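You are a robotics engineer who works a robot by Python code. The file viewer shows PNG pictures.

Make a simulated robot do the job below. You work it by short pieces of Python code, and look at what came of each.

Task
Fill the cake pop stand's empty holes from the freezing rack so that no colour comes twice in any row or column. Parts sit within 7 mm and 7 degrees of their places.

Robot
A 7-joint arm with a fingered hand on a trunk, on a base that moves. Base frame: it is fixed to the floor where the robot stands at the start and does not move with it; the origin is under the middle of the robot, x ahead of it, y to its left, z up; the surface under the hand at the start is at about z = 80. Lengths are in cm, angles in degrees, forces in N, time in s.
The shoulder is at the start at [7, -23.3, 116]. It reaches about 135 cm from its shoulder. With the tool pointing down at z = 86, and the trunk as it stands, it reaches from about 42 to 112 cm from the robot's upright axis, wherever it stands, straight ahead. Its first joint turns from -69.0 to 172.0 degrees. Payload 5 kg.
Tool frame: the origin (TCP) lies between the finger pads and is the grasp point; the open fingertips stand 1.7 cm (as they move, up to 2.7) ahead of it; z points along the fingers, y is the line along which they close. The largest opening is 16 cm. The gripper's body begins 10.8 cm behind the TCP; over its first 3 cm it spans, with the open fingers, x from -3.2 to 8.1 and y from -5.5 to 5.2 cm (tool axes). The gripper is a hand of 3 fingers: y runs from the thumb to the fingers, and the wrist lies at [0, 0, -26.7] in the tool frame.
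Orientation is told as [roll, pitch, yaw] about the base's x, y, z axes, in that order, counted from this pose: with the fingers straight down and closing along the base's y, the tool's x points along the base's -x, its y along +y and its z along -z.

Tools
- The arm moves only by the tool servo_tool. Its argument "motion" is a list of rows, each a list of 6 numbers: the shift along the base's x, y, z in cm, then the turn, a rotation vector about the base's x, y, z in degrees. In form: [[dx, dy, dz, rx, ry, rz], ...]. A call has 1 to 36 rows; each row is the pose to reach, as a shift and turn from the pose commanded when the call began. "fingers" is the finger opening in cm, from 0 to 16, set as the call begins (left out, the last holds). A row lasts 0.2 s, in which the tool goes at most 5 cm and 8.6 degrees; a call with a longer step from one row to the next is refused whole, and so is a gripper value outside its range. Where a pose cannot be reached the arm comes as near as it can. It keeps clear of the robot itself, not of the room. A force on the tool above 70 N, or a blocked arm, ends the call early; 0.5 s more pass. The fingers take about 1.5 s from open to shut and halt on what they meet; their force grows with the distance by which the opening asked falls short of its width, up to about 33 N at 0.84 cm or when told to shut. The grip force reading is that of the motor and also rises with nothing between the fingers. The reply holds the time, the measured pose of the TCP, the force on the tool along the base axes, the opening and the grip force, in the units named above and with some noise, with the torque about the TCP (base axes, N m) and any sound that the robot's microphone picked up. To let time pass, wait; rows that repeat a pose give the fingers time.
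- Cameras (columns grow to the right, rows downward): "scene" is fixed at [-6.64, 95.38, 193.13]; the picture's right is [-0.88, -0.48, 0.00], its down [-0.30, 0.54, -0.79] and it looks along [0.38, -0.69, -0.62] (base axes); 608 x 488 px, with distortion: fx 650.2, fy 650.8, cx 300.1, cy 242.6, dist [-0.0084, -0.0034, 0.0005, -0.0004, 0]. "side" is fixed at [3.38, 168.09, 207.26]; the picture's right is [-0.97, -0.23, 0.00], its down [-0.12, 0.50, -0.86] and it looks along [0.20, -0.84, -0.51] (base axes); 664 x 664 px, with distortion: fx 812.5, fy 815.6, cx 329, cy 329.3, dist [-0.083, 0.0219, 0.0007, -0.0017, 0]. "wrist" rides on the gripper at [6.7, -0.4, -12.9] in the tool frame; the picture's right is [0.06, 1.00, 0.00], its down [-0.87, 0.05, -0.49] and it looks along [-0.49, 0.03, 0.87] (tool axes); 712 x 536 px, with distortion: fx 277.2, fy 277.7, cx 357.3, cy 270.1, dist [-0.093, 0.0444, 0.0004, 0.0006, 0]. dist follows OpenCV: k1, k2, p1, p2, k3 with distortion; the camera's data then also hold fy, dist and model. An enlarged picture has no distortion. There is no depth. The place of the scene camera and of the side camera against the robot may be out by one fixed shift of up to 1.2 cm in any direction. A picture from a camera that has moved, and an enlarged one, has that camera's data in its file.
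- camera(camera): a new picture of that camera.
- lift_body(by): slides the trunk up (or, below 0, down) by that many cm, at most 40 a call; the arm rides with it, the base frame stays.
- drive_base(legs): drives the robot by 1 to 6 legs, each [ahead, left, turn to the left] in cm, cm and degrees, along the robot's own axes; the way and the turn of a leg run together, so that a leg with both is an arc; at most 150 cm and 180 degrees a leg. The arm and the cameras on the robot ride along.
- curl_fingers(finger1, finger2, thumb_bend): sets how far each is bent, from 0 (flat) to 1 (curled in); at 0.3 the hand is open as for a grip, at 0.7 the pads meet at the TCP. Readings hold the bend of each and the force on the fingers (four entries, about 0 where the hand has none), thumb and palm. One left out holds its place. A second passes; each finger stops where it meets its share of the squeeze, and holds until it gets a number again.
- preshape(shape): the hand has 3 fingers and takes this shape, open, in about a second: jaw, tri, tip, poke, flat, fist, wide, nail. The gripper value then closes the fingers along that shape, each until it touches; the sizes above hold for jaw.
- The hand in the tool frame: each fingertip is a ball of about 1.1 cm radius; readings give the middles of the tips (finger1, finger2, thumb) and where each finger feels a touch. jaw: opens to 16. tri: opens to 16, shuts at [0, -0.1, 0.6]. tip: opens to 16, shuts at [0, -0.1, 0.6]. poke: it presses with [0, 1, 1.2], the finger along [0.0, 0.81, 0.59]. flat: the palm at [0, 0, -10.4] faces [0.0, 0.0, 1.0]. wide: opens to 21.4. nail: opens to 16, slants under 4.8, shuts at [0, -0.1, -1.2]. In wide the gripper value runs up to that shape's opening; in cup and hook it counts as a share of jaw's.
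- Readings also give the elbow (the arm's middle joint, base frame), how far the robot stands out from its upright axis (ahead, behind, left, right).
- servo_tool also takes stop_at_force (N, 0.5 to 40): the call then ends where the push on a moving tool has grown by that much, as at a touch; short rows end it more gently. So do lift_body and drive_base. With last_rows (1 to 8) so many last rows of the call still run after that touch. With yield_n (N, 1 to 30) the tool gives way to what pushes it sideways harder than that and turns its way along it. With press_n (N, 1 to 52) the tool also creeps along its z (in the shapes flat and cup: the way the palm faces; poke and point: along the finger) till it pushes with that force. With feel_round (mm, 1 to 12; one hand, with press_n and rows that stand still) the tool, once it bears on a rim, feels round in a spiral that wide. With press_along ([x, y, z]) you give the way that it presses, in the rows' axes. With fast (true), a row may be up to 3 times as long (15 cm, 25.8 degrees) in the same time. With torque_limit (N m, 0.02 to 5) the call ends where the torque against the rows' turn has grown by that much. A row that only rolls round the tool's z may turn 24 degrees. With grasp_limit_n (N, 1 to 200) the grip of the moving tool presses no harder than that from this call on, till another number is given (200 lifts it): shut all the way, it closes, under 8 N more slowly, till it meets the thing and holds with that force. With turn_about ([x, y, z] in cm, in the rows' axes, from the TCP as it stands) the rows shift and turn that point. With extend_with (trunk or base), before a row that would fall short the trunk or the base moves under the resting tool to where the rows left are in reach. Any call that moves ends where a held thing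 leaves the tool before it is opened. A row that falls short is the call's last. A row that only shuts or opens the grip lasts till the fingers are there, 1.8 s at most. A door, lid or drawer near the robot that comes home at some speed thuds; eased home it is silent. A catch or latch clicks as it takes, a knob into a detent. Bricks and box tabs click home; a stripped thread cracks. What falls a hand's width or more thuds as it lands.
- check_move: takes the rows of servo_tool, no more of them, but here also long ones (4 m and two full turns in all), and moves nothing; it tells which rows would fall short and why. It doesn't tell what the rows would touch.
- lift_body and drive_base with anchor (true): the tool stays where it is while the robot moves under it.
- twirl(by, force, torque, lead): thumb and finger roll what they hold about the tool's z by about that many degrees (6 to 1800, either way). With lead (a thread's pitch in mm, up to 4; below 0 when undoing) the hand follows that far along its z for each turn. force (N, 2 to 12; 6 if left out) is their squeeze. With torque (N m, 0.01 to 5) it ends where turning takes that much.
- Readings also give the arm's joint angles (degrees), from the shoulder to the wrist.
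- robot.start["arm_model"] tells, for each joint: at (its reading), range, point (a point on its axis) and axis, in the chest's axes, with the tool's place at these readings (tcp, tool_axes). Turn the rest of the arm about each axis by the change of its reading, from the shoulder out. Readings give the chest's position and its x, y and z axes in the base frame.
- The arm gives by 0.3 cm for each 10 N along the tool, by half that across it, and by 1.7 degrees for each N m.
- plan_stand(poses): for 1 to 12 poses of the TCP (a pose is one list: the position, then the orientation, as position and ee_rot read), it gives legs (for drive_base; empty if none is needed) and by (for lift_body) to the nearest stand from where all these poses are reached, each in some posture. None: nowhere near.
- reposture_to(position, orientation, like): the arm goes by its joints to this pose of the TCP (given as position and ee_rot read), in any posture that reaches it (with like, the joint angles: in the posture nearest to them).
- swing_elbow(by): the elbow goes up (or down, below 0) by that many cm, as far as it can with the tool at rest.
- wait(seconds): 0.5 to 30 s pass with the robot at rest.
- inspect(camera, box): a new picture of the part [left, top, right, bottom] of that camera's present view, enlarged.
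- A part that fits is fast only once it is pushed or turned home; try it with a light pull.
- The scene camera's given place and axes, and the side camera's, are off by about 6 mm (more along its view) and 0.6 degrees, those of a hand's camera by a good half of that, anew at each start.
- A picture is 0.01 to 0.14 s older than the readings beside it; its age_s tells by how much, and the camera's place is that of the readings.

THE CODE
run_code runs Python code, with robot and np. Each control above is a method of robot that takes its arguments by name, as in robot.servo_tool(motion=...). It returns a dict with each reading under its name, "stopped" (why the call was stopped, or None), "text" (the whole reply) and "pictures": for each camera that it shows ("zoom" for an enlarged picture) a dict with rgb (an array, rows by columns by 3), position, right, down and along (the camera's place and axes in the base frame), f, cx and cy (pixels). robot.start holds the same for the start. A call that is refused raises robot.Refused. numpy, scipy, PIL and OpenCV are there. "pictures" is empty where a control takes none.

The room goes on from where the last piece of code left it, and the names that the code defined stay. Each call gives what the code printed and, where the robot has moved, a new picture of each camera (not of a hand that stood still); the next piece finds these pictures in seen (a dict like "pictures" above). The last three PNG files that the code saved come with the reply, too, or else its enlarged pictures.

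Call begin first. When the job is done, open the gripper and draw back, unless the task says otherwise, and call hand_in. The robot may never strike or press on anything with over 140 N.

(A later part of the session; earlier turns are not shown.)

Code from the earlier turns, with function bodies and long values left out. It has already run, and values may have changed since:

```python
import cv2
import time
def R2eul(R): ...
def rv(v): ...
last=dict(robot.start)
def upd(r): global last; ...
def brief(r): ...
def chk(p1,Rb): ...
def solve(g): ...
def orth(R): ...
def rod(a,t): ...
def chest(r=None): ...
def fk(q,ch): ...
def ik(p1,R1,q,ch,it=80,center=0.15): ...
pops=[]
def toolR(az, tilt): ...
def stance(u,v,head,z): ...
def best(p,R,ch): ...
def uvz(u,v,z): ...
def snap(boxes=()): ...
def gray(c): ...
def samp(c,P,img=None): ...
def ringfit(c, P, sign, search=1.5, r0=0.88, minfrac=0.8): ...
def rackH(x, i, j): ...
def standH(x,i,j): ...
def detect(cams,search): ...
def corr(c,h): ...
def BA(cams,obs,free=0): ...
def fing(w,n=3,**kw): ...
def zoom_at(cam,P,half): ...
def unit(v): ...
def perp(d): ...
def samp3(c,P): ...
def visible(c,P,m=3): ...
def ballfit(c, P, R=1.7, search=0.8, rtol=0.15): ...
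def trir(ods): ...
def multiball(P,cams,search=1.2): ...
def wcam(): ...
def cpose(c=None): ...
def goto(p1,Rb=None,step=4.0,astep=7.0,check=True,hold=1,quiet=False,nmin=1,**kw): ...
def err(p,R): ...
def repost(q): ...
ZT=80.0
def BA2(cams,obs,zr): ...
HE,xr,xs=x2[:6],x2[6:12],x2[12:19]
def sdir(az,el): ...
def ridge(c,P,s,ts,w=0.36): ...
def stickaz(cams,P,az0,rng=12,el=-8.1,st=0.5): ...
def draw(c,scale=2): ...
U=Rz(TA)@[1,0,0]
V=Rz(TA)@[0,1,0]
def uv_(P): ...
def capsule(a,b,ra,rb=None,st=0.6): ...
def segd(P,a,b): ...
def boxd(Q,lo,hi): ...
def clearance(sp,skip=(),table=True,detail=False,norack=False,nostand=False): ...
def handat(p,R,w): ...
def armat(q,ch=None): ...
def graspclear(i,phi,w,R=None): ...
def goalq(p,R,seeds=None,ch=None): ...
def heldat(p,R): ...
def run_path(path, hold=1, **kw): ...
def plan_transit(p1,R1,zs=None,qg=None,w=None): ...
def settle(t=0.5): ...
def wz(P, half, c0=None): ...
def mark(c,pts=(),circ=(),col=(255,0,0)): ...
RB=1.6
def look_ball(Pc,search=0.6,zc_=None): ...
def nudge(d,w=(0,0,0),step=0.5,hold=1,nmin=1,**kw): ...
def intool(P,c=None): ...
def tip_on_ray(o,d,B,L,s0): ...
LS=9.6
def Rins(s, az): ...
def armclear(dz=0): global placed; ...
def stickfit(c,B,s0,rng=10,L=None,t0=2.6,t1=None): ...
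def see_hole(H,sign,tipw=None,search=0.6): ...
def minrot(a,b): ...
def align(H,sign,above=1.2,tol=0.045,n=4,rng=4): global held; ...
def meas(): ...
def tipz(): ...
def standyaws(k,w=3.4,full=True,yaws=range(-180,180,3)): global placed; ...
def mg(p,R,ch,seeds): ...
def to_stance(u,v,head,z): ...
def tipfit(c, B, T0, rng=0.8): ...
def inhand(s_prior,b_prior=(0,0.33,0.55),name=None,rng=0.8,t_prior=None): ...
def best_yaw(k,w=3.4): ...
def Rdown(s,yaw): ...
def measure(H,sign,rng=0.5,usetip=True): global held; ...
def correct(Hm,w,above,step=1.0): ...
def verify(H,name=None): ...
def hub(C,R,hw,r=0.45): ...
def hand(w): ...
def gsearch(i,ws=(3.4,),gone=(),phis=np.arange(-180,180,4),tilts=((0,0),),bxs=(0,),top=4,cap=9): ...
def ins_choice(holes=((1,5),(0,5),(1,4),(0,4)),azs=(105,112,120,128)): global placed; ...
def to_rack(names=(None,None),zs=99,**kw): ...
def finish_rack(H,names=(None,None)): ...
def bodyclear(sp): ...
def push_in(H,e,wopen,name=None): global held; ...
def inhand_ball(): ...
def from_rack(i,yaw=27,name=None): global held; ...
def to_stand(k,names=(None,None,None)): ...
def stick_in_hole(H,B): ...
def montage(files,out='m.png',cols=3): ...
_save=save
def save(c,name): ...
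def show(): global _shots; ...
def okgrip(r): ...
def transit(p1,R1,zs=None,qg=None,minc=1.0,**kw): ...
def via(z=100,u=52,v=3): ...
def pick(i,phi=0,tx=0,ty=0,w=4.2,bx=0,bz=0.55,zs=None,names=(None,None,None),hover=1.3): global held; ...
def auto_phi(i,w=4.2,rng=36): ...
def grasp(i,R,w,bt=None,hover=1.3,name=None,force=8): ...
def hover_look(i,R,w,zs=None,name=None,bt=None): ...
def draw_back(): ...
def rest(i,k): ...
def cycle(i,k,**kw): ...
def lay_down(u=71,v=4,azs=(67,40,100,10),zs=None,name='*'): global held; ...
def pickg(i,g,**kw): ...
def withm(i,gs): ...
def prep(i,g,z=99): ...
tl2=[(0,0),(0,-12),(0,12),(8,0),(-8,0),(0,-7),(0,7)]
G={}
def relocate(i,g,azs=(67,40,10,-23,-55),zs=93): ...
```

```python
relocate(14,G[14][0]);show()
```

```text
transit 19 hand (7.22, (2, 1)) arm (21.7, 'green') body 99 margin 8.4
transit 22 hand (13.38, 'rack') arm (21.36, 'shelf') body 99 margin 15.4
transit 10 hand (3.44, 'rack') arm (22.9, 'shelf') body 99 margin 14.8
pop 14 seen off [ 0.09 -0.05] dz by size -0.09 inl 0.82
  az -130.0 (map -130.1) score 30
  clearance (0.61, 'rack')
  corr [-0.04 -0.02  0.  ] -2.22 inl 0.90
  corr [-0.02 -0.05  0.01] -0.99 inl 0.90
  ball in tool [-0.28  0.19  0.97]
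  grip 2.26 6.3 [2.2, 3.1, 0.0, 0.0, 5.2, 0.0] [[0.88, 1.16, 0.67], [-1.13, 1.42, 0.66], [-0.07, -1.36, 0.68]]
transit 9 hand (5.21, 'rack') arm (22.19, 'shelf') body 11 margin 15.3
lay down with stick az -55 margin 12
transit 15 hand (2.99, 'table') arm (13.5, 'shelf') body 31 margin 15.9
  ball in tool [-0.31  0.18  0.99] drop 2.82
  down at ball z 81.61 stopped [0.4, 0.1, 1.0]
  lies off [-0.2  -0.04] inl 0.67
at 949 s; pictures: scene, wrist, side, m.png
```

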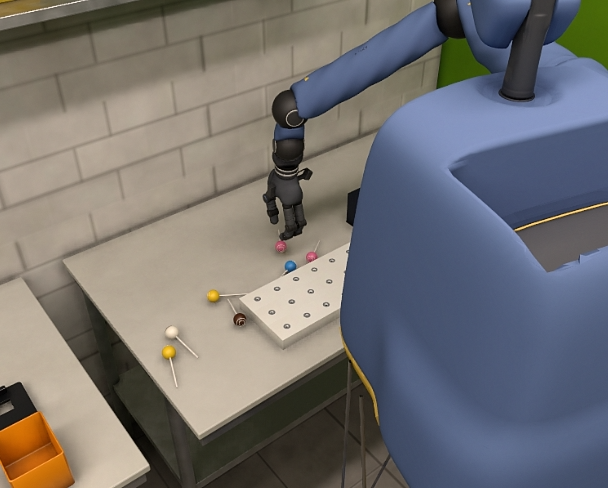

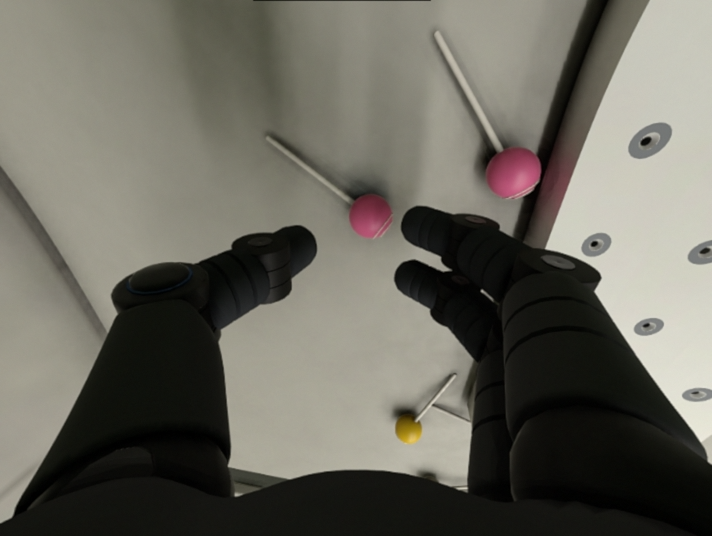

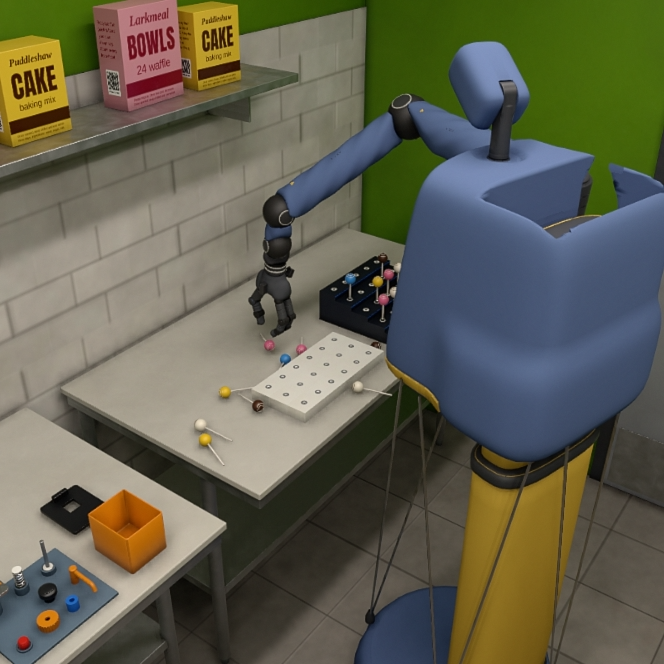

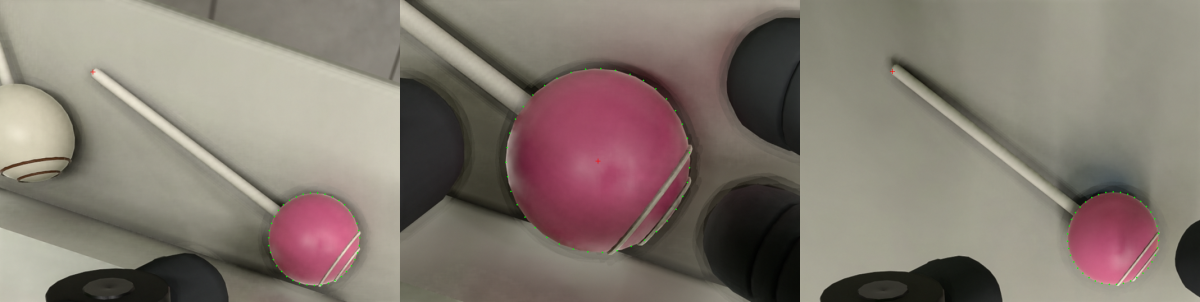

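```python
cycle(14,(1,1),phi=0,zs=89)
```

```text
transit 23 hand (4.08, 'pop14') arm (12.79, 'shelf') body 99 margin 15.7
pop 14 seen off [ 0.23 -0.03] dz by size -0.10 inl 0.73
  az -55.6 (map -55.2) score 30
  clearance (1.62, 'stick14')
  corr [-0.01  0.03  0.  ] -1.42 inl 0.98
  ball in tool [0.08 0.24 0.37]
  grip 2.32 7.1 [3.8, 1.9, 0.0, 0.0, 6.0, 0.1] [[0.99, 1.61, 0.48], [-1.07, 1.62, 0.5], [0.0, -1.19, 0.51]]
inhand b [-0.07  0.44  0.53] t [-9.6   0.42  1.67] dev 1.7 deg ball inl 0.69 drng -0.01 tip score 0.36/0.16
transit 6 hand (5.67, 'rack') arm (11.17, 'shelf') body 32 margin 14.4
rack choice ((0, 5), 112, 29, 4.44, 8.51) [  77.    7. -118.   65.  -51.   83.   97.]
transit 19 hand (3.8, 'rack') arm (11.19, 'shelf') body 29 margin 15.3
  arm when seated (9.01, 'table')
inhand b [-0.06  0.39  0.5 ] t [-9.61  0.41  1.55] dev 0.6 deg ball inl 0.64 drng -0.13 tip score 0.50/0.23
  hole-model [ 0.17 -0.05] r 0.848 tip->hole [ 0.08  0.05 -4.28] lean 0.70
inhand b [-0.06  0.4   0.5 ] t [-9.6   0.42  1.55] dev 0.1 deg ball inl 0.53 drng -0.13 tip score 0.49/0.32
  hole-model [ 0.12 -0.05] r 0.846 tip->hole [ 0.05 -0.07 -1.8 ] lean 0.62
  depth 2.66 stopped F [0.1, -0.9, 1.1] open 2.28
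  ball over hole [0.05 0.06 6.93]
  stick edges at 0.07 cm, strength 1.149
transit 24 hand (3.8, 'pop14') arm (9.05, 'shelf') body 99 margin 15.6
  corr [-0.04 -0.07  0.  ] -1.20 inl 0.71
  ball in tool [-0.06  0.36  0.61]
  grip 2.37 6.8 [2.1, 3.6, 0.0, 0.1, 5.1, 0.0] [[1.07, 1.39, 0.67], [-1.02, 1.44, 0.58], [0.0, -1.5, 0.57]]
inhand b [-0.05  0.16  0.67] t [-0.07  0.45 10.26] dev 1.7 deg ball inl 0.53 drng 0.19 tip score 0.42/0.26
hole (1, 1) P yaw 66 clear 1.29
transit 24 hand (2.35, (1, 0)) arm (14.82, 'shelf') body 29 margin 10.5
inhand b [-0.05  0.19  0.63] t [ 0.05  0.41 10.22] dev 0.8 deg ball inl 0.61 drng 0.09 tip score 0.47/0.30
  hole-model [-0.1   0.04] r 0.852 tip->hole [-0.1   0.35 -5.87] lean 1.00
inhand b [-0.05  0.19  0.62] t [ 0.03  0.41 10.22] dev 0.1 deg ball inl 0.72 drng 0.08 tip score 0.44/0.22
  hole-model [0.07 0.16] r 0.856 tip->hole [ 0.05 -0.05 -1.37] lean 0.27
  depth 2.63 stopped F [0.8, -0.6, 2.7] open 2.24
  ball over hole [0.16 0.2  6.93]
  stick edges at 0.01 cm, strength 1.203
  standing: ball off [0.15 0.12] height by size 7.01 inl 1.00
at 1020 s; pictures: scene, wrist, side, m.png
```

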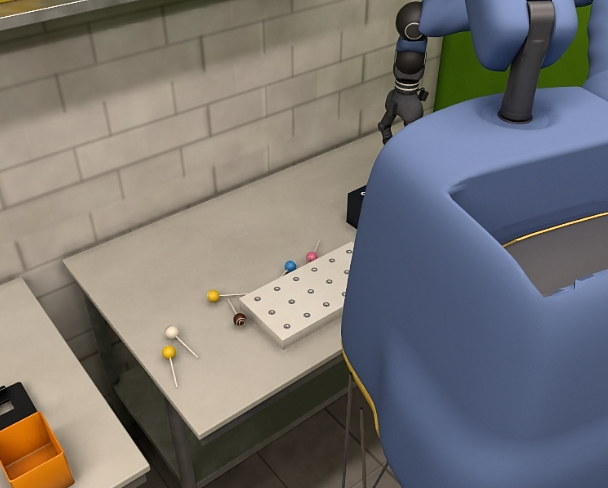

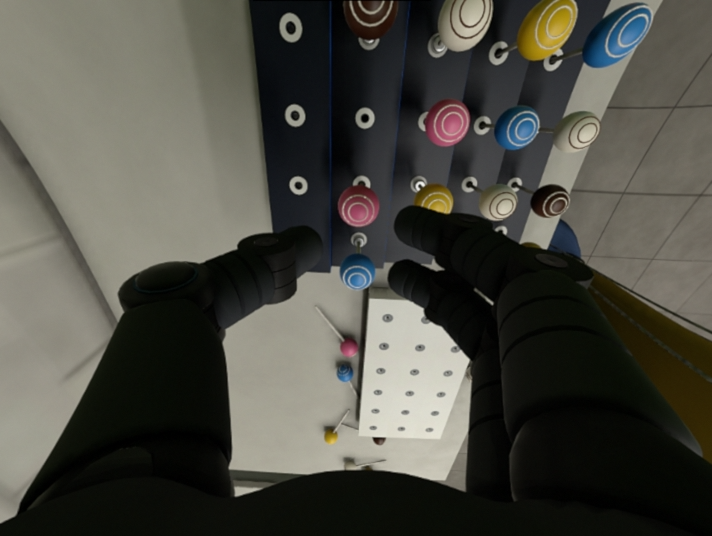

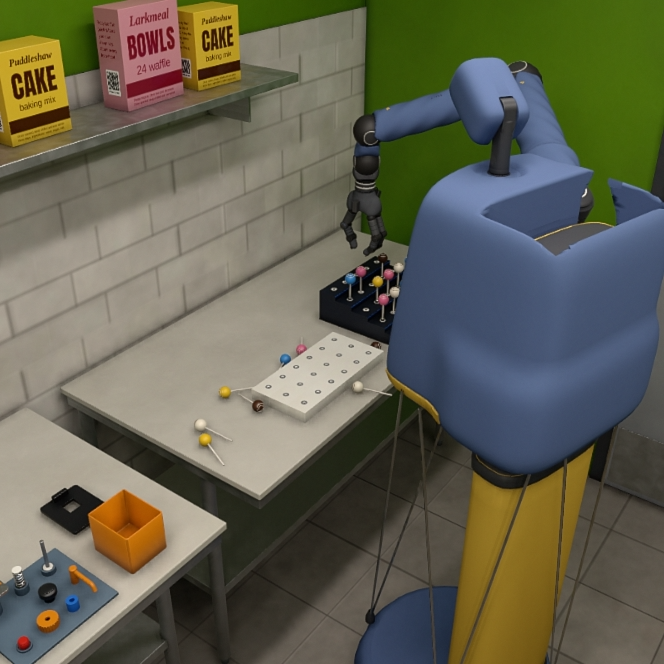

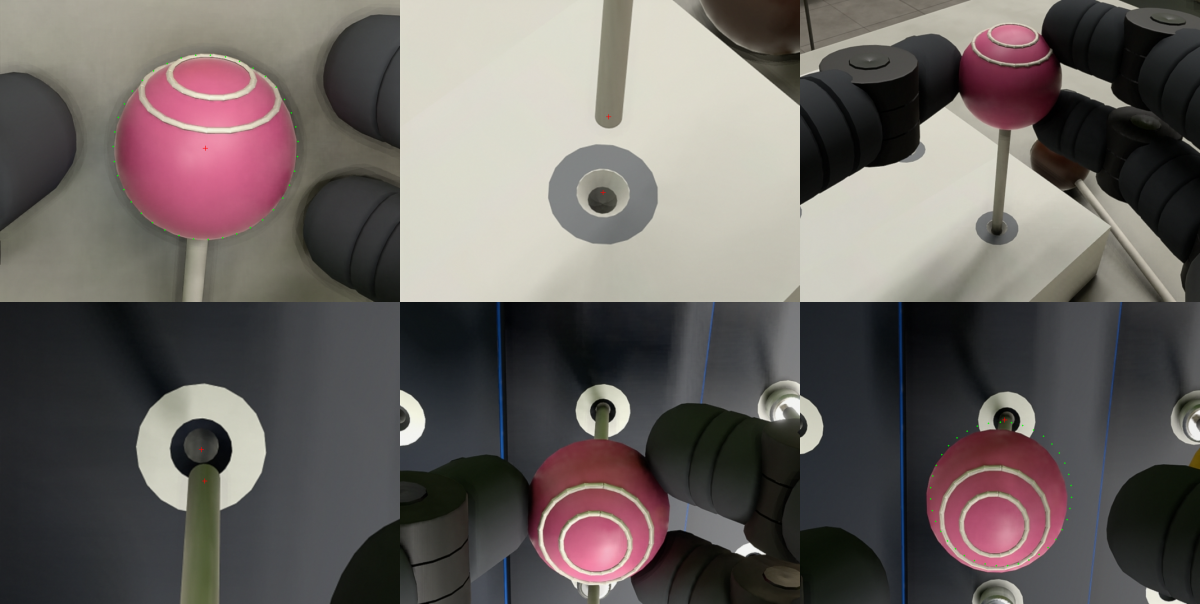

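```python
print(last['chest position'])
def fix_trunk(z=144):
    dz=z-last['chest position'][2]
    if abs(dz)>2:
        r=upd(robot.lift_body(by=float(dz),anchor=True));assert not r['stopped'],r['text'];print('trunk',last['chest position'])
via(104);fix_trunk()
G[15]=gsearch(15,ws=(3.7,4.2),bxs=(-0.25,0,0.25),tilts=tl2,phis=np.arange(138,174,3),top=2,cap=0.9);withm(15,G[15])
relocate(15,G[15][0]);show()
```

```text
[1.14, 19.53, 140.39]
transit 13 hand (5.39, (1, 0)) arm (14.88, 'shelf') body 99 margin 12.0
trunk [1.39, 19.48, 143.86]
15 (0.89, 'rack', 156, 0, 0, 4.2, -0.25, 0.55) margin 16 11 [  80.   21. -117.  123.  -68.  -24.   75.]
transit 14 hand (13.85, 'rack') arm (20.22, 'shelf') body 99 margin 17.3
transit 9 hand (3.5, 'rack') arm (22.52, 'shelf') body 99 margin 12.6
pop 15 seen off [ 0.17 -0.09] dz by size 0.02 inl 0.77
  az -170.9 (map -169.2) score 30
  clearance (0.67, 'rack')
  corr [-0.1  -0.01  0.  ] -2.05 inl 0.79
  corr [ 0.01 -0.06  0.  ] -1.12 inl 0.81
  ball in tool [-0.22  0.32  0.51]
  grip 2.43 5.4 [2.0, 2.2, 0.0, 0.0, 4.4, 0.0] [[0.92, 1.54, 0.49], [-1.01, 1.62, 0.55], [-0.14, -1.3, 0.39]]
transit 8 hand (4.9, 'rack') arm (21.46, 'shelf') body 9 margin 14.0
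lay down with stick az -55 margin 12
transit 23 hand (3.0, 'table') arm (12.03, 'shelf') body 25 margin 16.6
  ball in tool [-0.28  0.38  0.55] drop 3.01
  down at ball z 81.46 stopped [0.1, 0.8, -0.2]
  lies off [-0.02  0.02] inl 0.76
at 1059 s; pictures: scene, wrist, side, m.png
```

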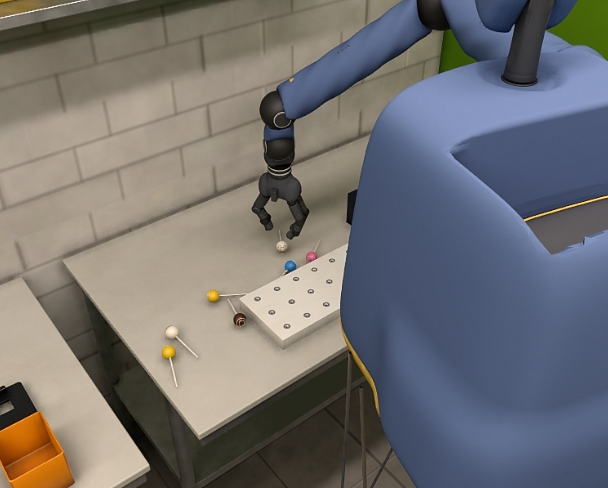

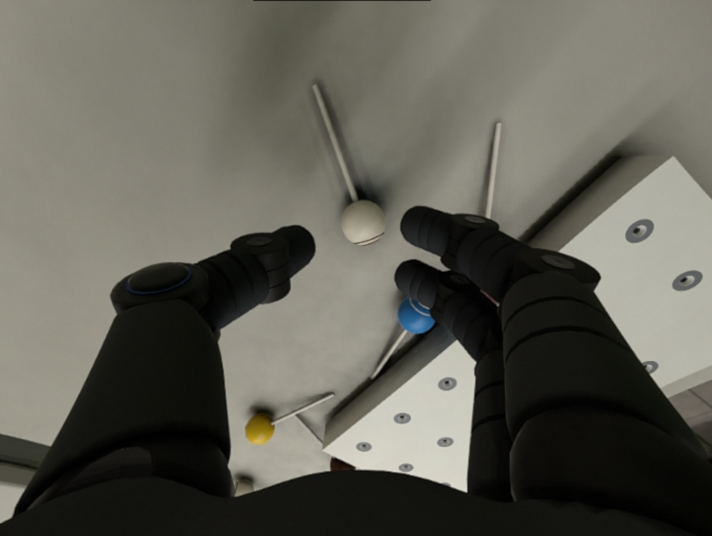

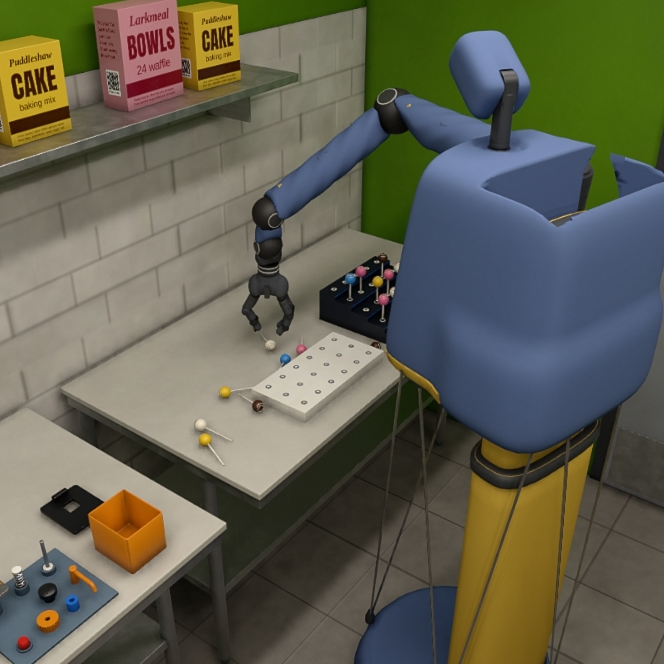

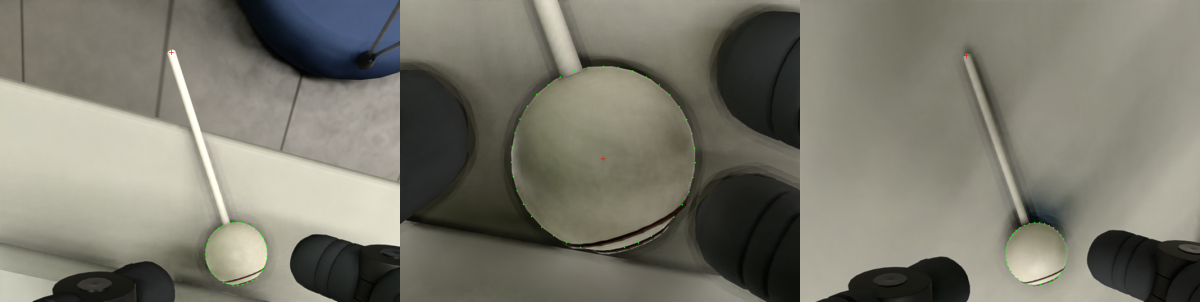

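```python
cycle(15,(1,4),phi=0,zs=89)
```

```text
transit 29 hand (4.08, 'pop15') arm (12.83, 'shelf') body 99 margin 15.8
pop 15 seen off [ 0.18 -0.08] dz by size -0.12 inl 0.89
  az -54.9 (map -55.0) score 30
  clearance (1.62, 'stick15')
  corr [0.08 0.04 0.  ] -1.27 inl 0.86
  ball in tool [0.05 0.22 0.45]
  grip 2.32 7.3 [3.1, 3.2, 0.0, 0.0, 6.5, 0.0] [[1.02, 1.68, 0.54], [-0.9, 1.5, 0.54], [-0.03, -1.32, 0.37]]
inhand b [-0.02  0.38  0.47] t [-9.54  0.28  1.67] dev 1.4 deg ball inl 0.71 drng -0.17 tip score 0.36/0.17
transit 6 hand (5.73, 'rack') arm (11.06, 'shelf') body 32 margin 14.2
rack choice ((0, 4), 105, 30, 4.44, 8.61) [  72.   12. -117.   62.  -52.   80.   92.]
transit 19 hand (3.8, 'rack') arm (11.5, 'shelf') body 29 margin 15.3
  arm when seated (8.4, (0, 0))
inhand b [-0.03  0.39  0.51] t [-9.57  0.31  1.63] dev 0.5 deg ball inl 0.76 drng -0.13 tip score 0.49/0.22
  hole-model [ 0.16 -0.02] r 0.845 tip->hole [ 0.11 -0.05 -3.92] lean 0.03
inhand b [-0.03  0.38  0.5 ] t [-9.56  0.31  1.63] dev 0.0 deg ball inl 0.70 drng -0.15 tip score 0.50/0.29
  hole-model [ 0.11 -0.12] r 0.844 tip->hole [ 0.01 -0.05 -2.08] lean 0.04
  depth 2.83 no stop F [-1.0, 1.1, 1.4] open 2.23
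  ball over hole [ 0.13 -0.06  6.78]
  stick edges at 0.10 cm, strength 1.032
transit 25 hand (3.89, 'pop15') arm (8.98, 'shelf') body 99 margin 18.6
  corr [0.05 0.02 0.  ] -1.48 inl 0.88
  ball in tool [0.05 0.32 0.42]
  grip 2.29 5.5 [3.3, 2.4, 0.0, 0.0, 5.0, 0.0] [[1.03, 1.38, 0.58], [-1.0, 1.44, 0.52], [-0.01, -1.54, 0.36]]
inhand b [-0.16  0.19  0.57] t [-0.14  0.61 10.16] dev 2.5 deg ball inl 0.78 drng 0.11 tip score 0.37/0.24
hole (1, 4) W yaw 66 clear 1.29
transit 28 hand (2.49, (1, 3)) arm (14.97, 'shelf') body 29 margin 9.2
inhand b [-0.15  0.19  0.55] t [-0.52  0.55 10.14] dev 2.4 deg ball inl 0.86 drng 0.04 tip score 0.47/0.23
  hole-model [ 0.02 -0.06] r 0.852 tip->hole [ 0.   -0.38 -5.9 ] lean 2.20
inhand b [-0.16  0.21  0.59] t [-0.49  0.51 10.18] dev 0.4 deg ball inl 0.79 drng 0.12 tip score 0.46/0.27
  hole-model [0.05 0.12] r 0.851 tip->hole [-0.13  0.09 -1.38] lean 0.59
  depth 2.73 no stop F [0.1, -0.4, -0.2] open 2.3
  ball over hole [-0.06  0.16  6.91]
  stick edges at -0.04 cm, strength 1.255
  standing: ball off [-0.23  0.29] height by size 6.86 inl 0.84
at 1134 s; pictures: scene, wrist, side, m.png
```

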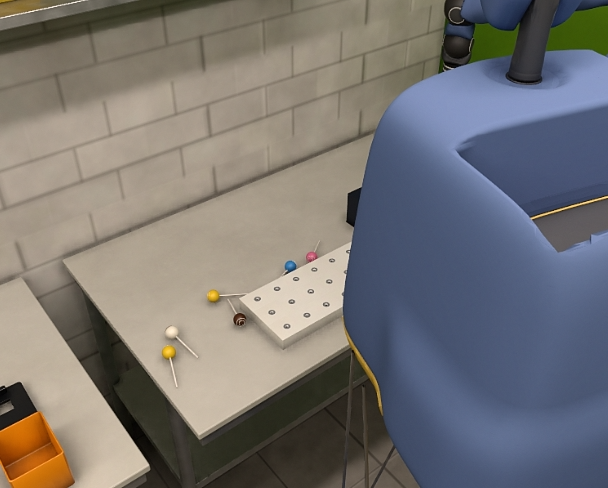

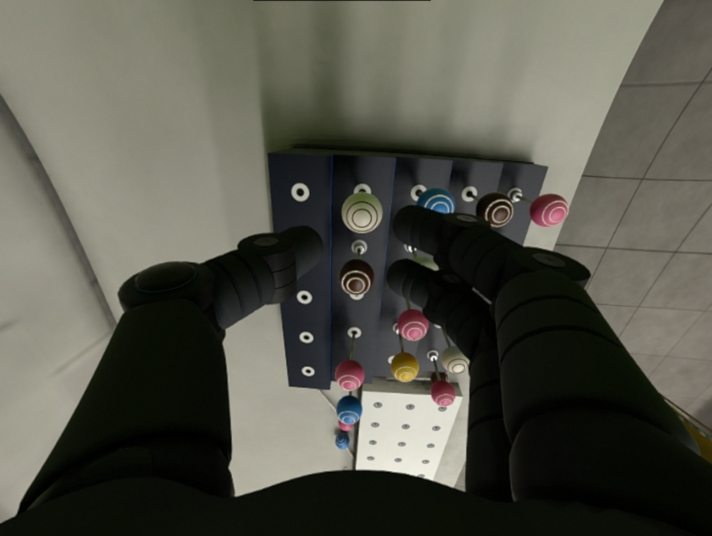

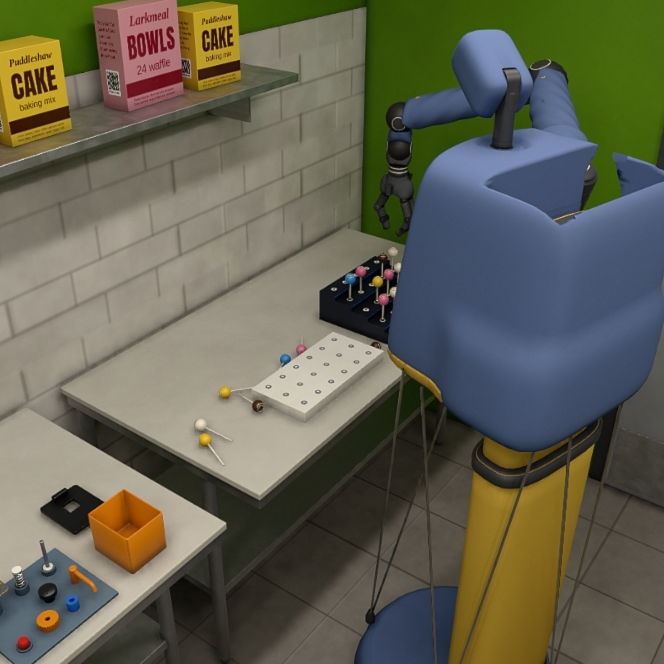

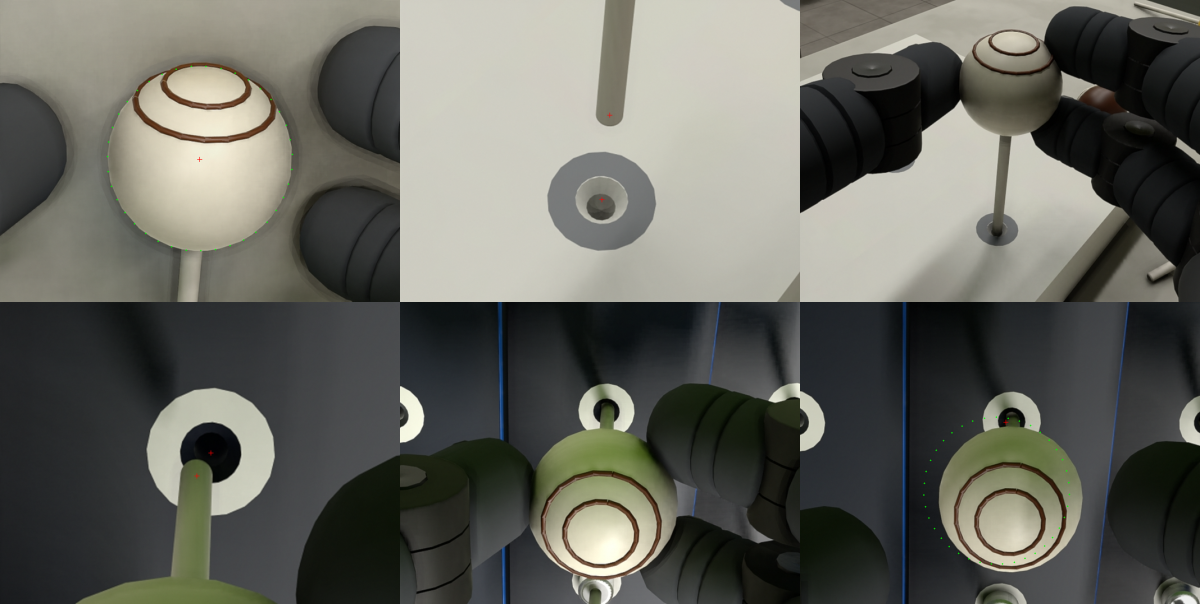

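```python
g=G[17][0];prep(17,g,z=102)
R=toolR(pops[17]['az']+g[2],0)@rv([g[3],g[4],0])
hover_look(17,R,4.2,zs=102,name='a.png',bt=[g[6],0.25,g[7]])
print(uv_(pops[17]['c']),pops[17]['az'])
for hh in [(1,0),(2,0),(2,1)]:
    Hh=rackH(xr,*hh);f,z,_=see_hole(Hh,-1)
    print(hh,None if f is None else uv_(f[0])-uv_(Hh))
gs=gsearch(17,ws=(3.9,4.2,4.5),bxs=(-0.5,-0.4,-0.3,-0.2),tilts=((0,-12),(0,-9),(0,-6),(-4,-9),(4,-9)),phis=np.arange(66,84,2),top=1);print(gs)
for bx in (-0.4,-0.3,-0.2): print(gsearch(17,ws=(3.9,4.2,4.5),bxs=(bx,),tilts=((0,-12),(0,-9),(-4,-9),(4,-9)),phis=np.arange(66,84,2),top=1))
```

```text
transit 19 hand (5.22, (1, 0)) arm (15.22, 'shelf') body 99 margin 10.8
transit 3 hand (16.49, 'rack') arm (20.24, 'shelf') body 99 margin 17.9
transit 14 hand (2.47, (4, 0)) arm (15.93, (3, 0)) body 99 margin 16.3
pop 17 seen off [0.09 0.23] dz by size -0.03 inl 0.90
  az -10.5 (map -10.0) score 19
[ 44.63 -15.36  81.6 ] -10.49164911129866
(1, 0) None
(2, 0) [-0.07  0.27  0.  ]
(2, 1) [-0.07  0.31  0.  ]
[(0.28, 'stick17', 78, 0, -12, 4.5, -0.5, 0.98)]
[(0.19, 'stick17', 78, 0, -12, 4.5, -0.4, 0.96)]
[(0.11, 'stick17', 78, 0, -12, 4.5, -0.3, 0.94)]
[(0.04, 'stick17', 78, 0, -12, 4.5, -0.2, 0.92)]
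at 1143 s; pictures: scene, wrist, side, a.png
```

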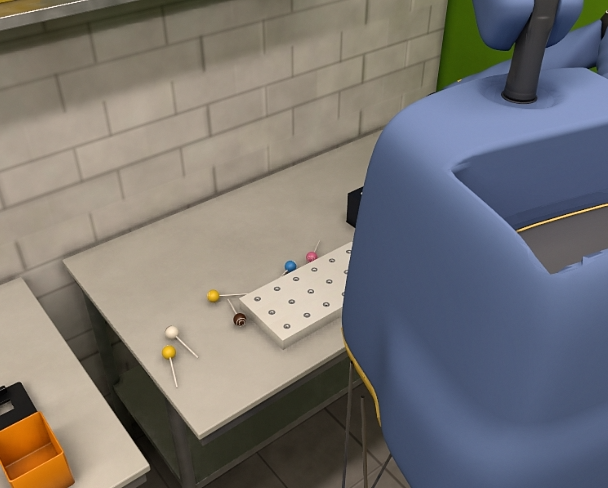

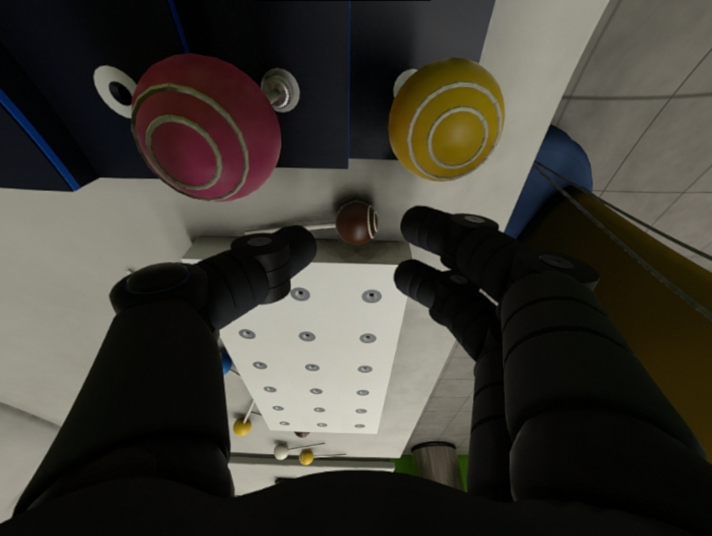

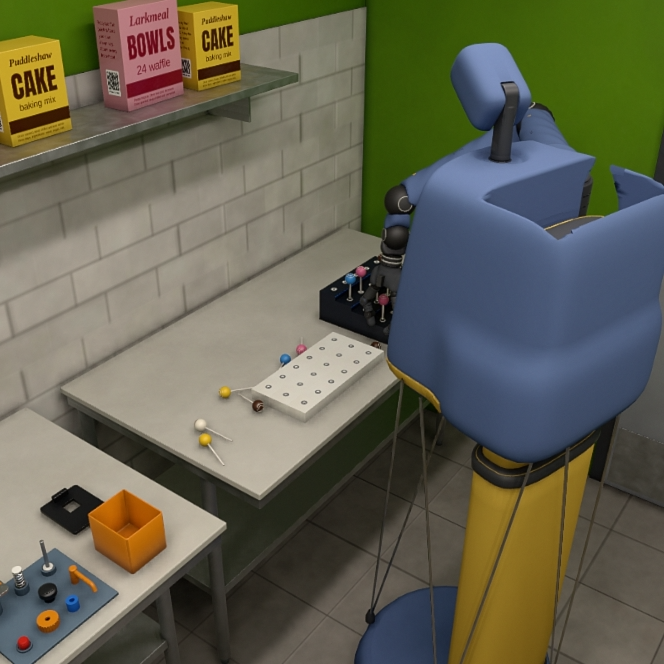

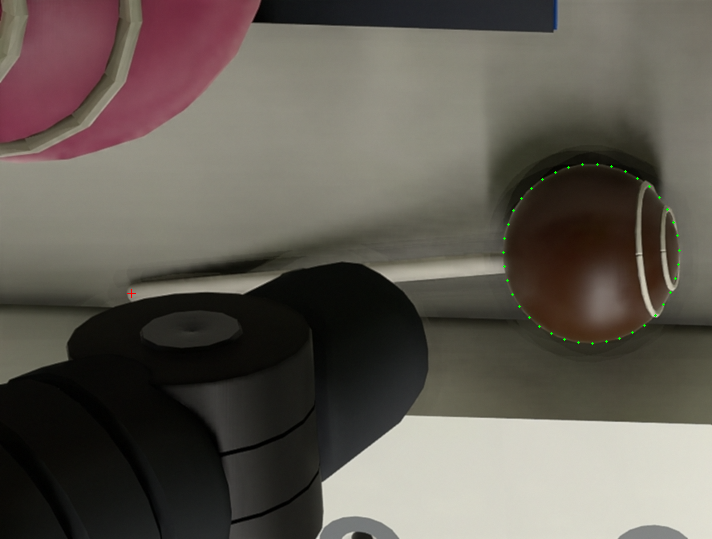

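```python
p,Rn=cpose();r=nudge([0,0,0]-Rn[:,2]*6,step=1.5,stop_at_force=3);brief(r)
pops[17]['c']=pops[17]['c']-V*0.28+U*0.07   # same frame as the rack model
def gsearch2(i,ws,bxs,tilts,phis,bzmax=1.3,top=5):
    P=pops[i];out=[]
    for w in ws:
      h=hand(w);isf=h[:,2]>-11.5
      for bx in bxs:
        for tx,ty in tilts:
          for phi in phis:
            R=toolR(P['az']+phi,0)@rv([tx,ty,0]);bt=np.array([bx,0.2,0.55])
            sp=np.c_[(h[:,:3]-bt)@R.T+P['c'],h[:,3]];low=(sp[:,2]-sp[:,3]).min()-ZT
            dz=max(0,(0.15-low)/-R[2,2])
            for bz in sorted({round(0.55+dz,2),max(round(0.55+dz,2),1.0),bzmax}):
                if bz>bzmax or bz<0.549+dz-0.01: continue
                s2=sp.copy();s2[:,:3]-=R[:,2]*(bz-0.55)
                c=clearance(s2[isf],skip=[i],table=False)
                if c[0]<0.1: continue
                for d in (0.8,1.6,3):
                    s3=s2[isf].copy();s3[:,:3]-=R[:,2]*d;c=min(c,clearance(s3,skip=[i],table=False),key=lambda a:a[0])
                cb=clearance(s2[~isf],skip=[i],table=False)[0]
                out.append((c[0],c[1],int(phi),tx,ty,w,bx,bz,cb))
    return out
t0=time.time()
o=gsearch2(17,(3.7,4.3),(-0.4,-0.2,0,0.2,0.4),[(a,b) for a in (-12,-6,0,6,12) for b in (-10,-5,0,5,10)],np.r_[np.arange(-120,-88,4),np.arange(68,118,4)])
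print(len(o),time.time()-t0)
for lim in (0.8,1.01,1.31):
    print('bz<',lim)
    for a in sorted([a for a in o if a[7]<lim and a[8]>1.3],key=lambda a:-a[0])[:5]: print('  ',a)
```

```text
t 1145.6 pos [33.61, -34.89, 94.05] rot [-0.1, -12.1, 65.1] F [0.3, 0.4, -0.5] open 4.14 gf 0.2 stop None q [98.2, 51.9, -119.4, 121.8, -58.1, -0.6, -36.8]
625 49.27903604507446
bz< 0.8
bz< 1.01
   (0.3, 'stick17', 80, 6, 0, 4.3, -0.4, 1.0, 2.22)
   (0.24, 'stick17', 80, 6, 0, 4.3, -0.4, np.float64(0.84), 2.09)
   (0.23, 'stick17', 80, 6, 0, 3.7, -0.4, 1.0, 2.22)
   (0.19, 'rack', 80, 6, 5, 3.7, -0.4, np.float64(0.94), 2.95)
   (0.19, 'rack', 80, 6, 5, 4.3, -0.4, np.float64(0.97), 2.97)
bz< 1.31
   (0.57, 'stick17', 84, 12, 0, 4.3, -0.4, 1.3, 2.33)
   (0.5, 'stick17', 88, 12, 0, 4.3, -0.4, 1.3, 2.44)
   (0.5, 'stick17', 92, 12, 0, 4.3, -0.4, 1.3, 2.16)
   (0.5, 'stick17', 88, 12, 5, 4.3, -0.4, 1.3, 3.18)
   (0.5, 'stick17', 92, 12, 5, 4.3, -0.4, 1.3, 3.07)
at 1146 s; pictures: scene, wrist, side
```

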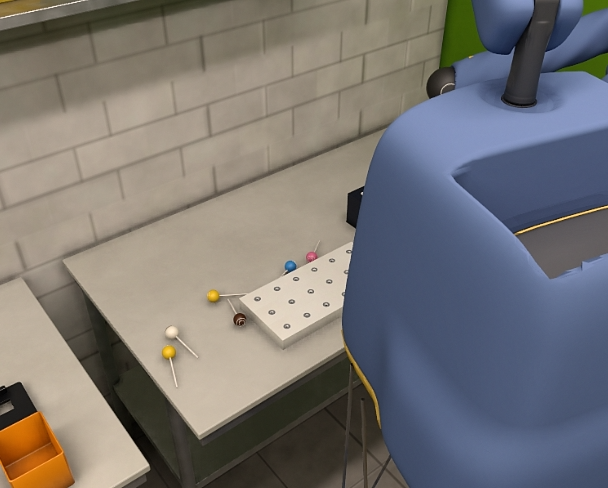

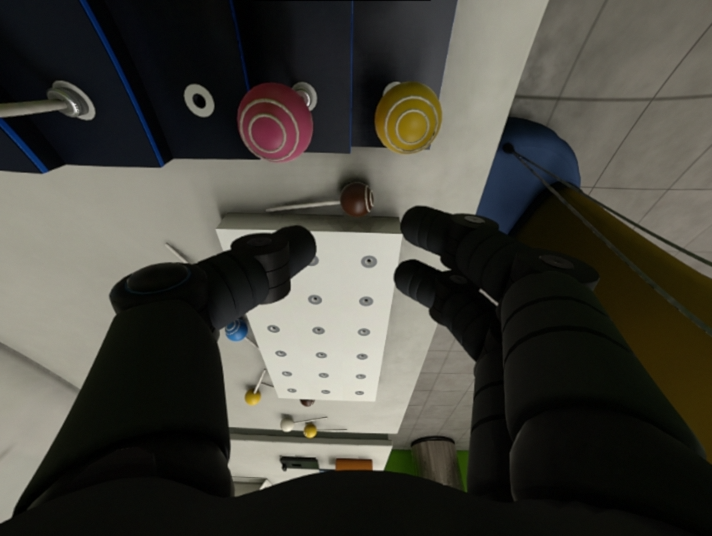

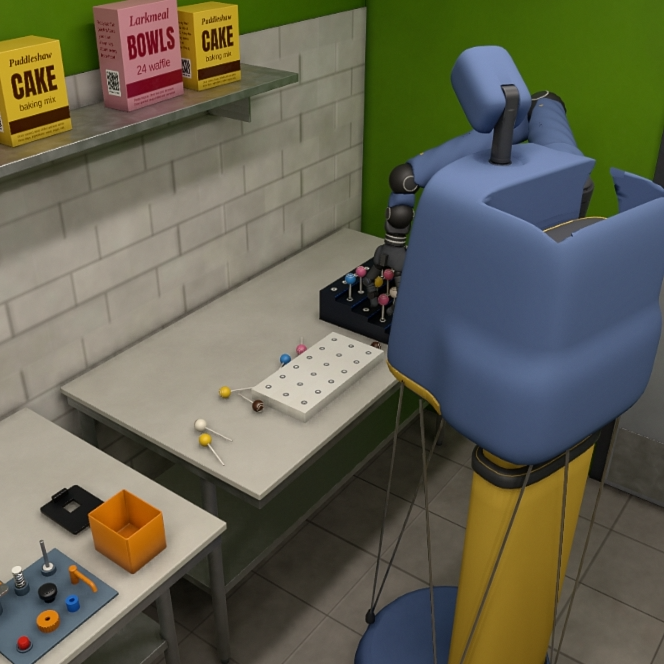

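```python
o=gsearch2(17,(4.0,),(-0.35,-0.2,0),[(a,b) for a in (8,10,12,14) for b in (-3,0,3)],np.arange(78,106,3),bzmax=1.2)
def closedclear(i,a):
    R=toolR(pops[i]['az']+a[2],0)@rv([a[3],a[4],0]);return clearance(handat(pops[i]['c']-R@[a[6],0.3,a[7]],R,2.3),skip=[i],table=False)
o=[(a,closedclear(17,a)) for a in o if a[8]>1.5]
for lim in (1.01,1.11,1.21):
    print(lim)
    for a in sorted([a for a in o if a[0][7]<lim],key=lambda a:-min(a[0][0],a[1][0]+0.15))[:4]: print('  ',a)
```

```text
1.01
   ((0.21, 'stick17', 81, 8, 0, 4.0, -0.35, 1.0, 2.32), (0.03, 'stick17'))
   ((0.18, 'stick17', 81, 8, 0, 4.0, -0.35, np.float64(0.93), 2.25), (0.02, 'stick17'))
   ((0.15, 'rack', 78, 8, 0, 4.0, -0.35, np.float64(0.93), 2.16), (0.12, 'stick17'))
   ((0.15, 'rack', 78, 8, 0, 4.0, -0.35, 1.0, 2.23), (0.15, 'rack'))
1.11
   ((0.23, 'rack', 78, 8, -3, 4.0, -0.35, np.float64(1.05), 1.83), (0.16, 'stick17'))
   ((0.31, 'stick17', 81, 10, 0, 4.0, -0.35, np.float64(1.04), 2.19), (0.08, 'stick17'))
   ((0.24, 'stick17', 81, 8, 3, 4.0, -0.35, np.float64(1.01), 2.81), (0.06, 'stick17'))
   ((0.21, 'stick17', 81, 8, 0, 4.0, -0.35, 1.0, 2.32), (0.03, 'stick17'))
1.21
   ((0.36, 'rack', 81, 12, 0, 4.0, -0.35, 1.2, 2.2), (0.24, 'stick17'))
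   ((0.36, 'rack', 81, 12, 0, 4.0, -0.35, np.float64(1.15), 2.15), (0.2, 'stick17'))
   ((0.36, 'rack', 81, 10, 0, 4.0, -0.35, 1.2, 2.34), (0.16, 'stick17'))
   ((0.41, 'stick17', 81, 10, -3, 4.0, -0.35, 1.2, 1.91), (0.15, 'stick17'))
at 1146 s; pictures: none, as the robot has not moved
```

```python
P=pops[17];R=toolR(P['az']+81,0)@rv([12,0,0]);bt=np.array([-0.35,0.25,1.15])
transit(P['c']-R@bt-R[:,2]*7,R,fingers=4.0)
try:
    grasp(17,R,4.0,bt,hover=3,name='*');Rn=cpose()[1];s=Rn.T@P['s']
    r=nudge([0,0,1.0],step=0.2,hold=2,stop_at_force=3);brief(r);print(r.get('touch'),r['finger forces'])
    held=dict(i=17,b=np.array([-0.4,0.3,1.15]),s=s);held['b']=inhand_ball();held['t']=held['b']+s*LS;P['state']='held';print(held['b'])
    p,Rn=cpose();save(wz(p+Rn@held['b'],4),'*')
finally: show()
```

```text
transit 5 hand (3.15, (4, 0)) arm (20.13, (4, 0)) body 99 margin 12.4
  corr [-0.13 -0.16 -0.01] -2.02 inl 0.89
  corr [ 0.44 -0.31  0.11] -1.19 inl 0.87
Traceback (most recent call last):
  File "code70", line 4, in <module>
    grasp(17,R,4.0,bt,hover=3,name='*');Rn=cpose()[1];s=Rn.T@P['s']
    ~~~~~^^^^^^^^^^^^^^^^^^^^^^^^^^^^^^
  File "code49", line 9, in grasp
    assert np.linalg.norm(lat)<0.5
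           ^^^^^^^^^^^^^^^^^^^^^^^
AssertionError
at 1151 s; pictures: scene, wrist, side, 2177_zoom.png, 2181_zoom.png, 2186_zoom.png
```

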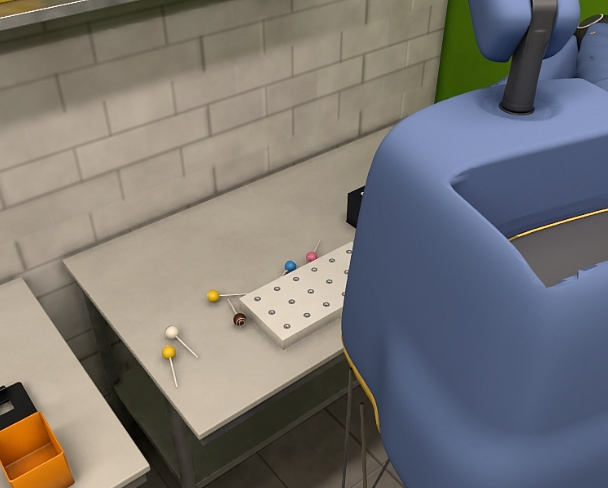

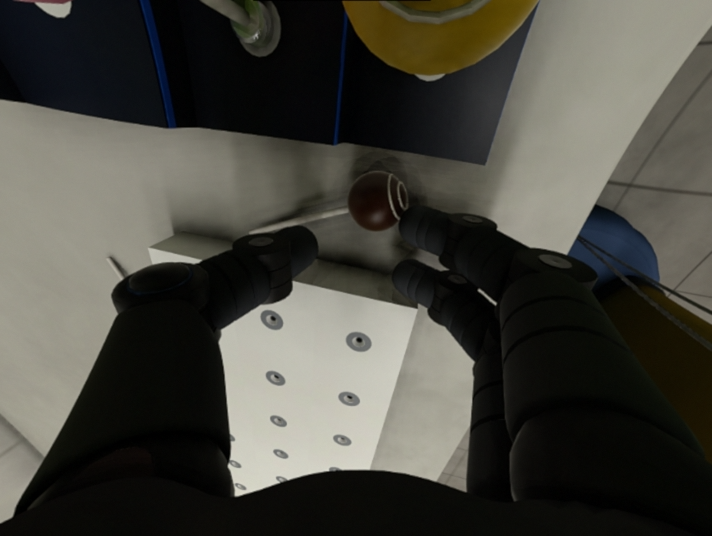

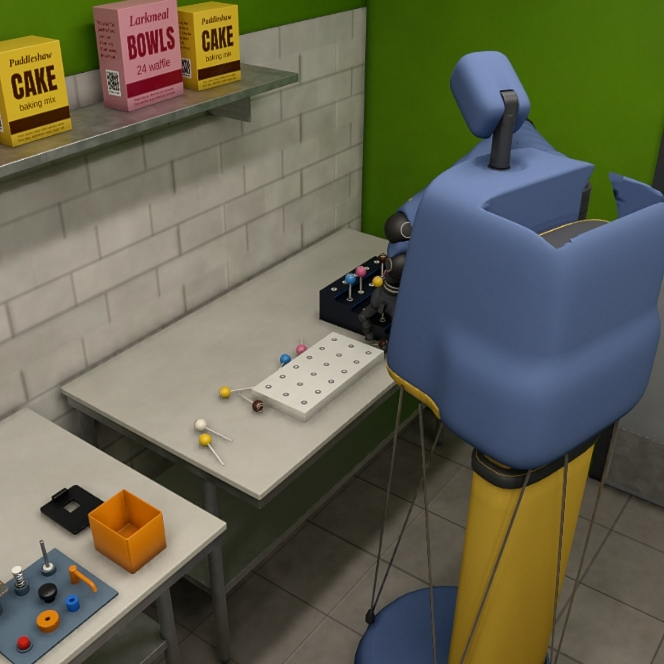

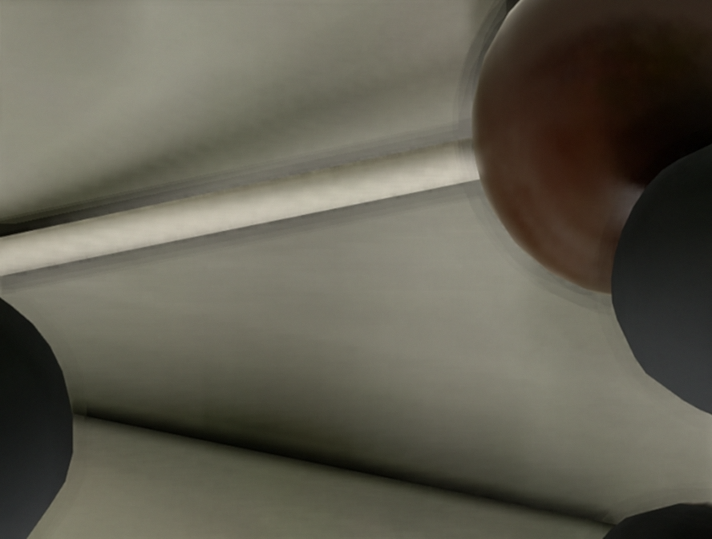

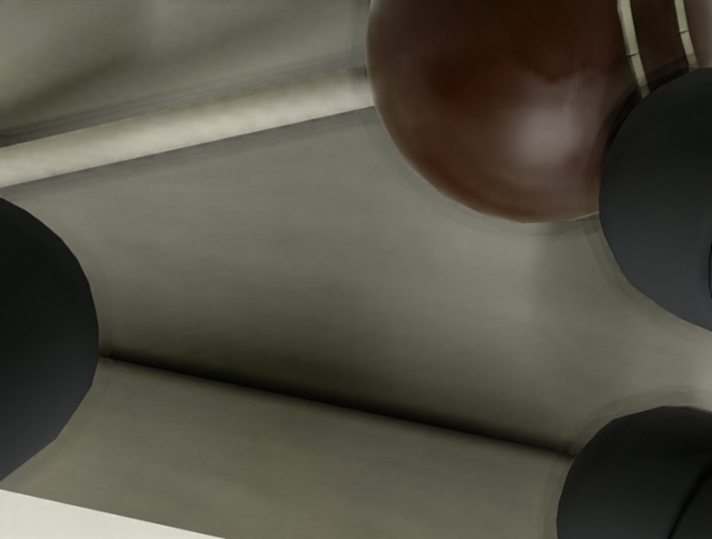

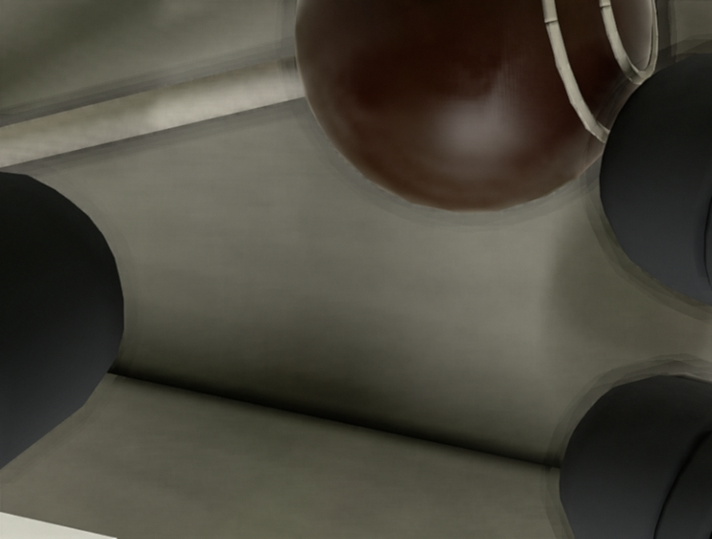

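```python
print(last['text'])
p,Rn=cpose();print(uv_(p),uv_(pops[17]['c']),R2eul(Rn))
r=nudge(-Rn[:,2]*6,step=0.8,stop_at_force=3);brief(r);print(r['chest position'])
settle(2)
c=corr(wcam(),HE)
pts=[rackH(xr,i,j) for i in range(3) for j in range(3)]+[standH(xs,i,0) for i in range(5)]
im=mark(c,[q for q in pts if visible(c,q)]+[pops[17]['c']],[(standH(xs,4,0)+[0,0,7],RB),(standH(xs,3,0)+[0,0,7],RB)])
_save(cv2.resize(im,None,fx=1.8,fy=1.8,interpolation=cv2.INTER_CUBIC),'a.png')
_save(zoom_at('side',uvz(46,-18,86),12),'b.png')
```

```text
t: 1151.2
position: [34.12, -31.81, 83.86]
ee_rot: [-12.1, -0.2, 70.3]
ft_force: [-0.1, 0.9, 0.7]
wrist_torque: [0.02, 0.0, 0.0]
opening: 3.95
finger_force: 0.1
shape: jaw
bend: [0.6, 0.6, 0.6]
finger forces: [0.0, 0.1, 0.0, 0.0, 0.0, 0.1]
fingertips: [[1.45, 3.05, 0.67], [-1.43, 3.12, 0.71], [0.02, -3.19, 0.55]]
joint angles: [90.0, 44.5, -124.1, 125.4, -53.7, -29.1, -35.6]
elbow: [2.39, -57.69, 139.31]
joints allow a turn about the tool's z of: [210.0, -140.0]
trunk travel left (down, up): [-81.0, 13.0]
robot x, y, heading: [1.08, 20.28, -38.1]
stands out: [65.6, 28.0, 28.0, 70.6]
chest position: [1.03, 19.46, 141.63]
chest axes: [[0.7855, -0.6188, -0.0041], [0.6188, 0.7855, 0.0041], [0.0006, -0.0058, 1.0]]
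[ 43.98 -15.72  83.83] [ 44.7  -15.64  81.6 ] [-12.11  -0.21  70.3 ]
t 1154.0 pos [33.12, -31.46, 89.7] rot [-12.1, -0.2, 70.4] F [-0.5, -0.4, 0.5] open 3.95 gf 0.1 stop None q [94.7, 46.2, -122.8, 130.3, -58.2, -26.6, -31.4]
[0.99, 19.46, 142.05]
at 1156 s; pictures: scene, wrist, side, a.png, b.png
```

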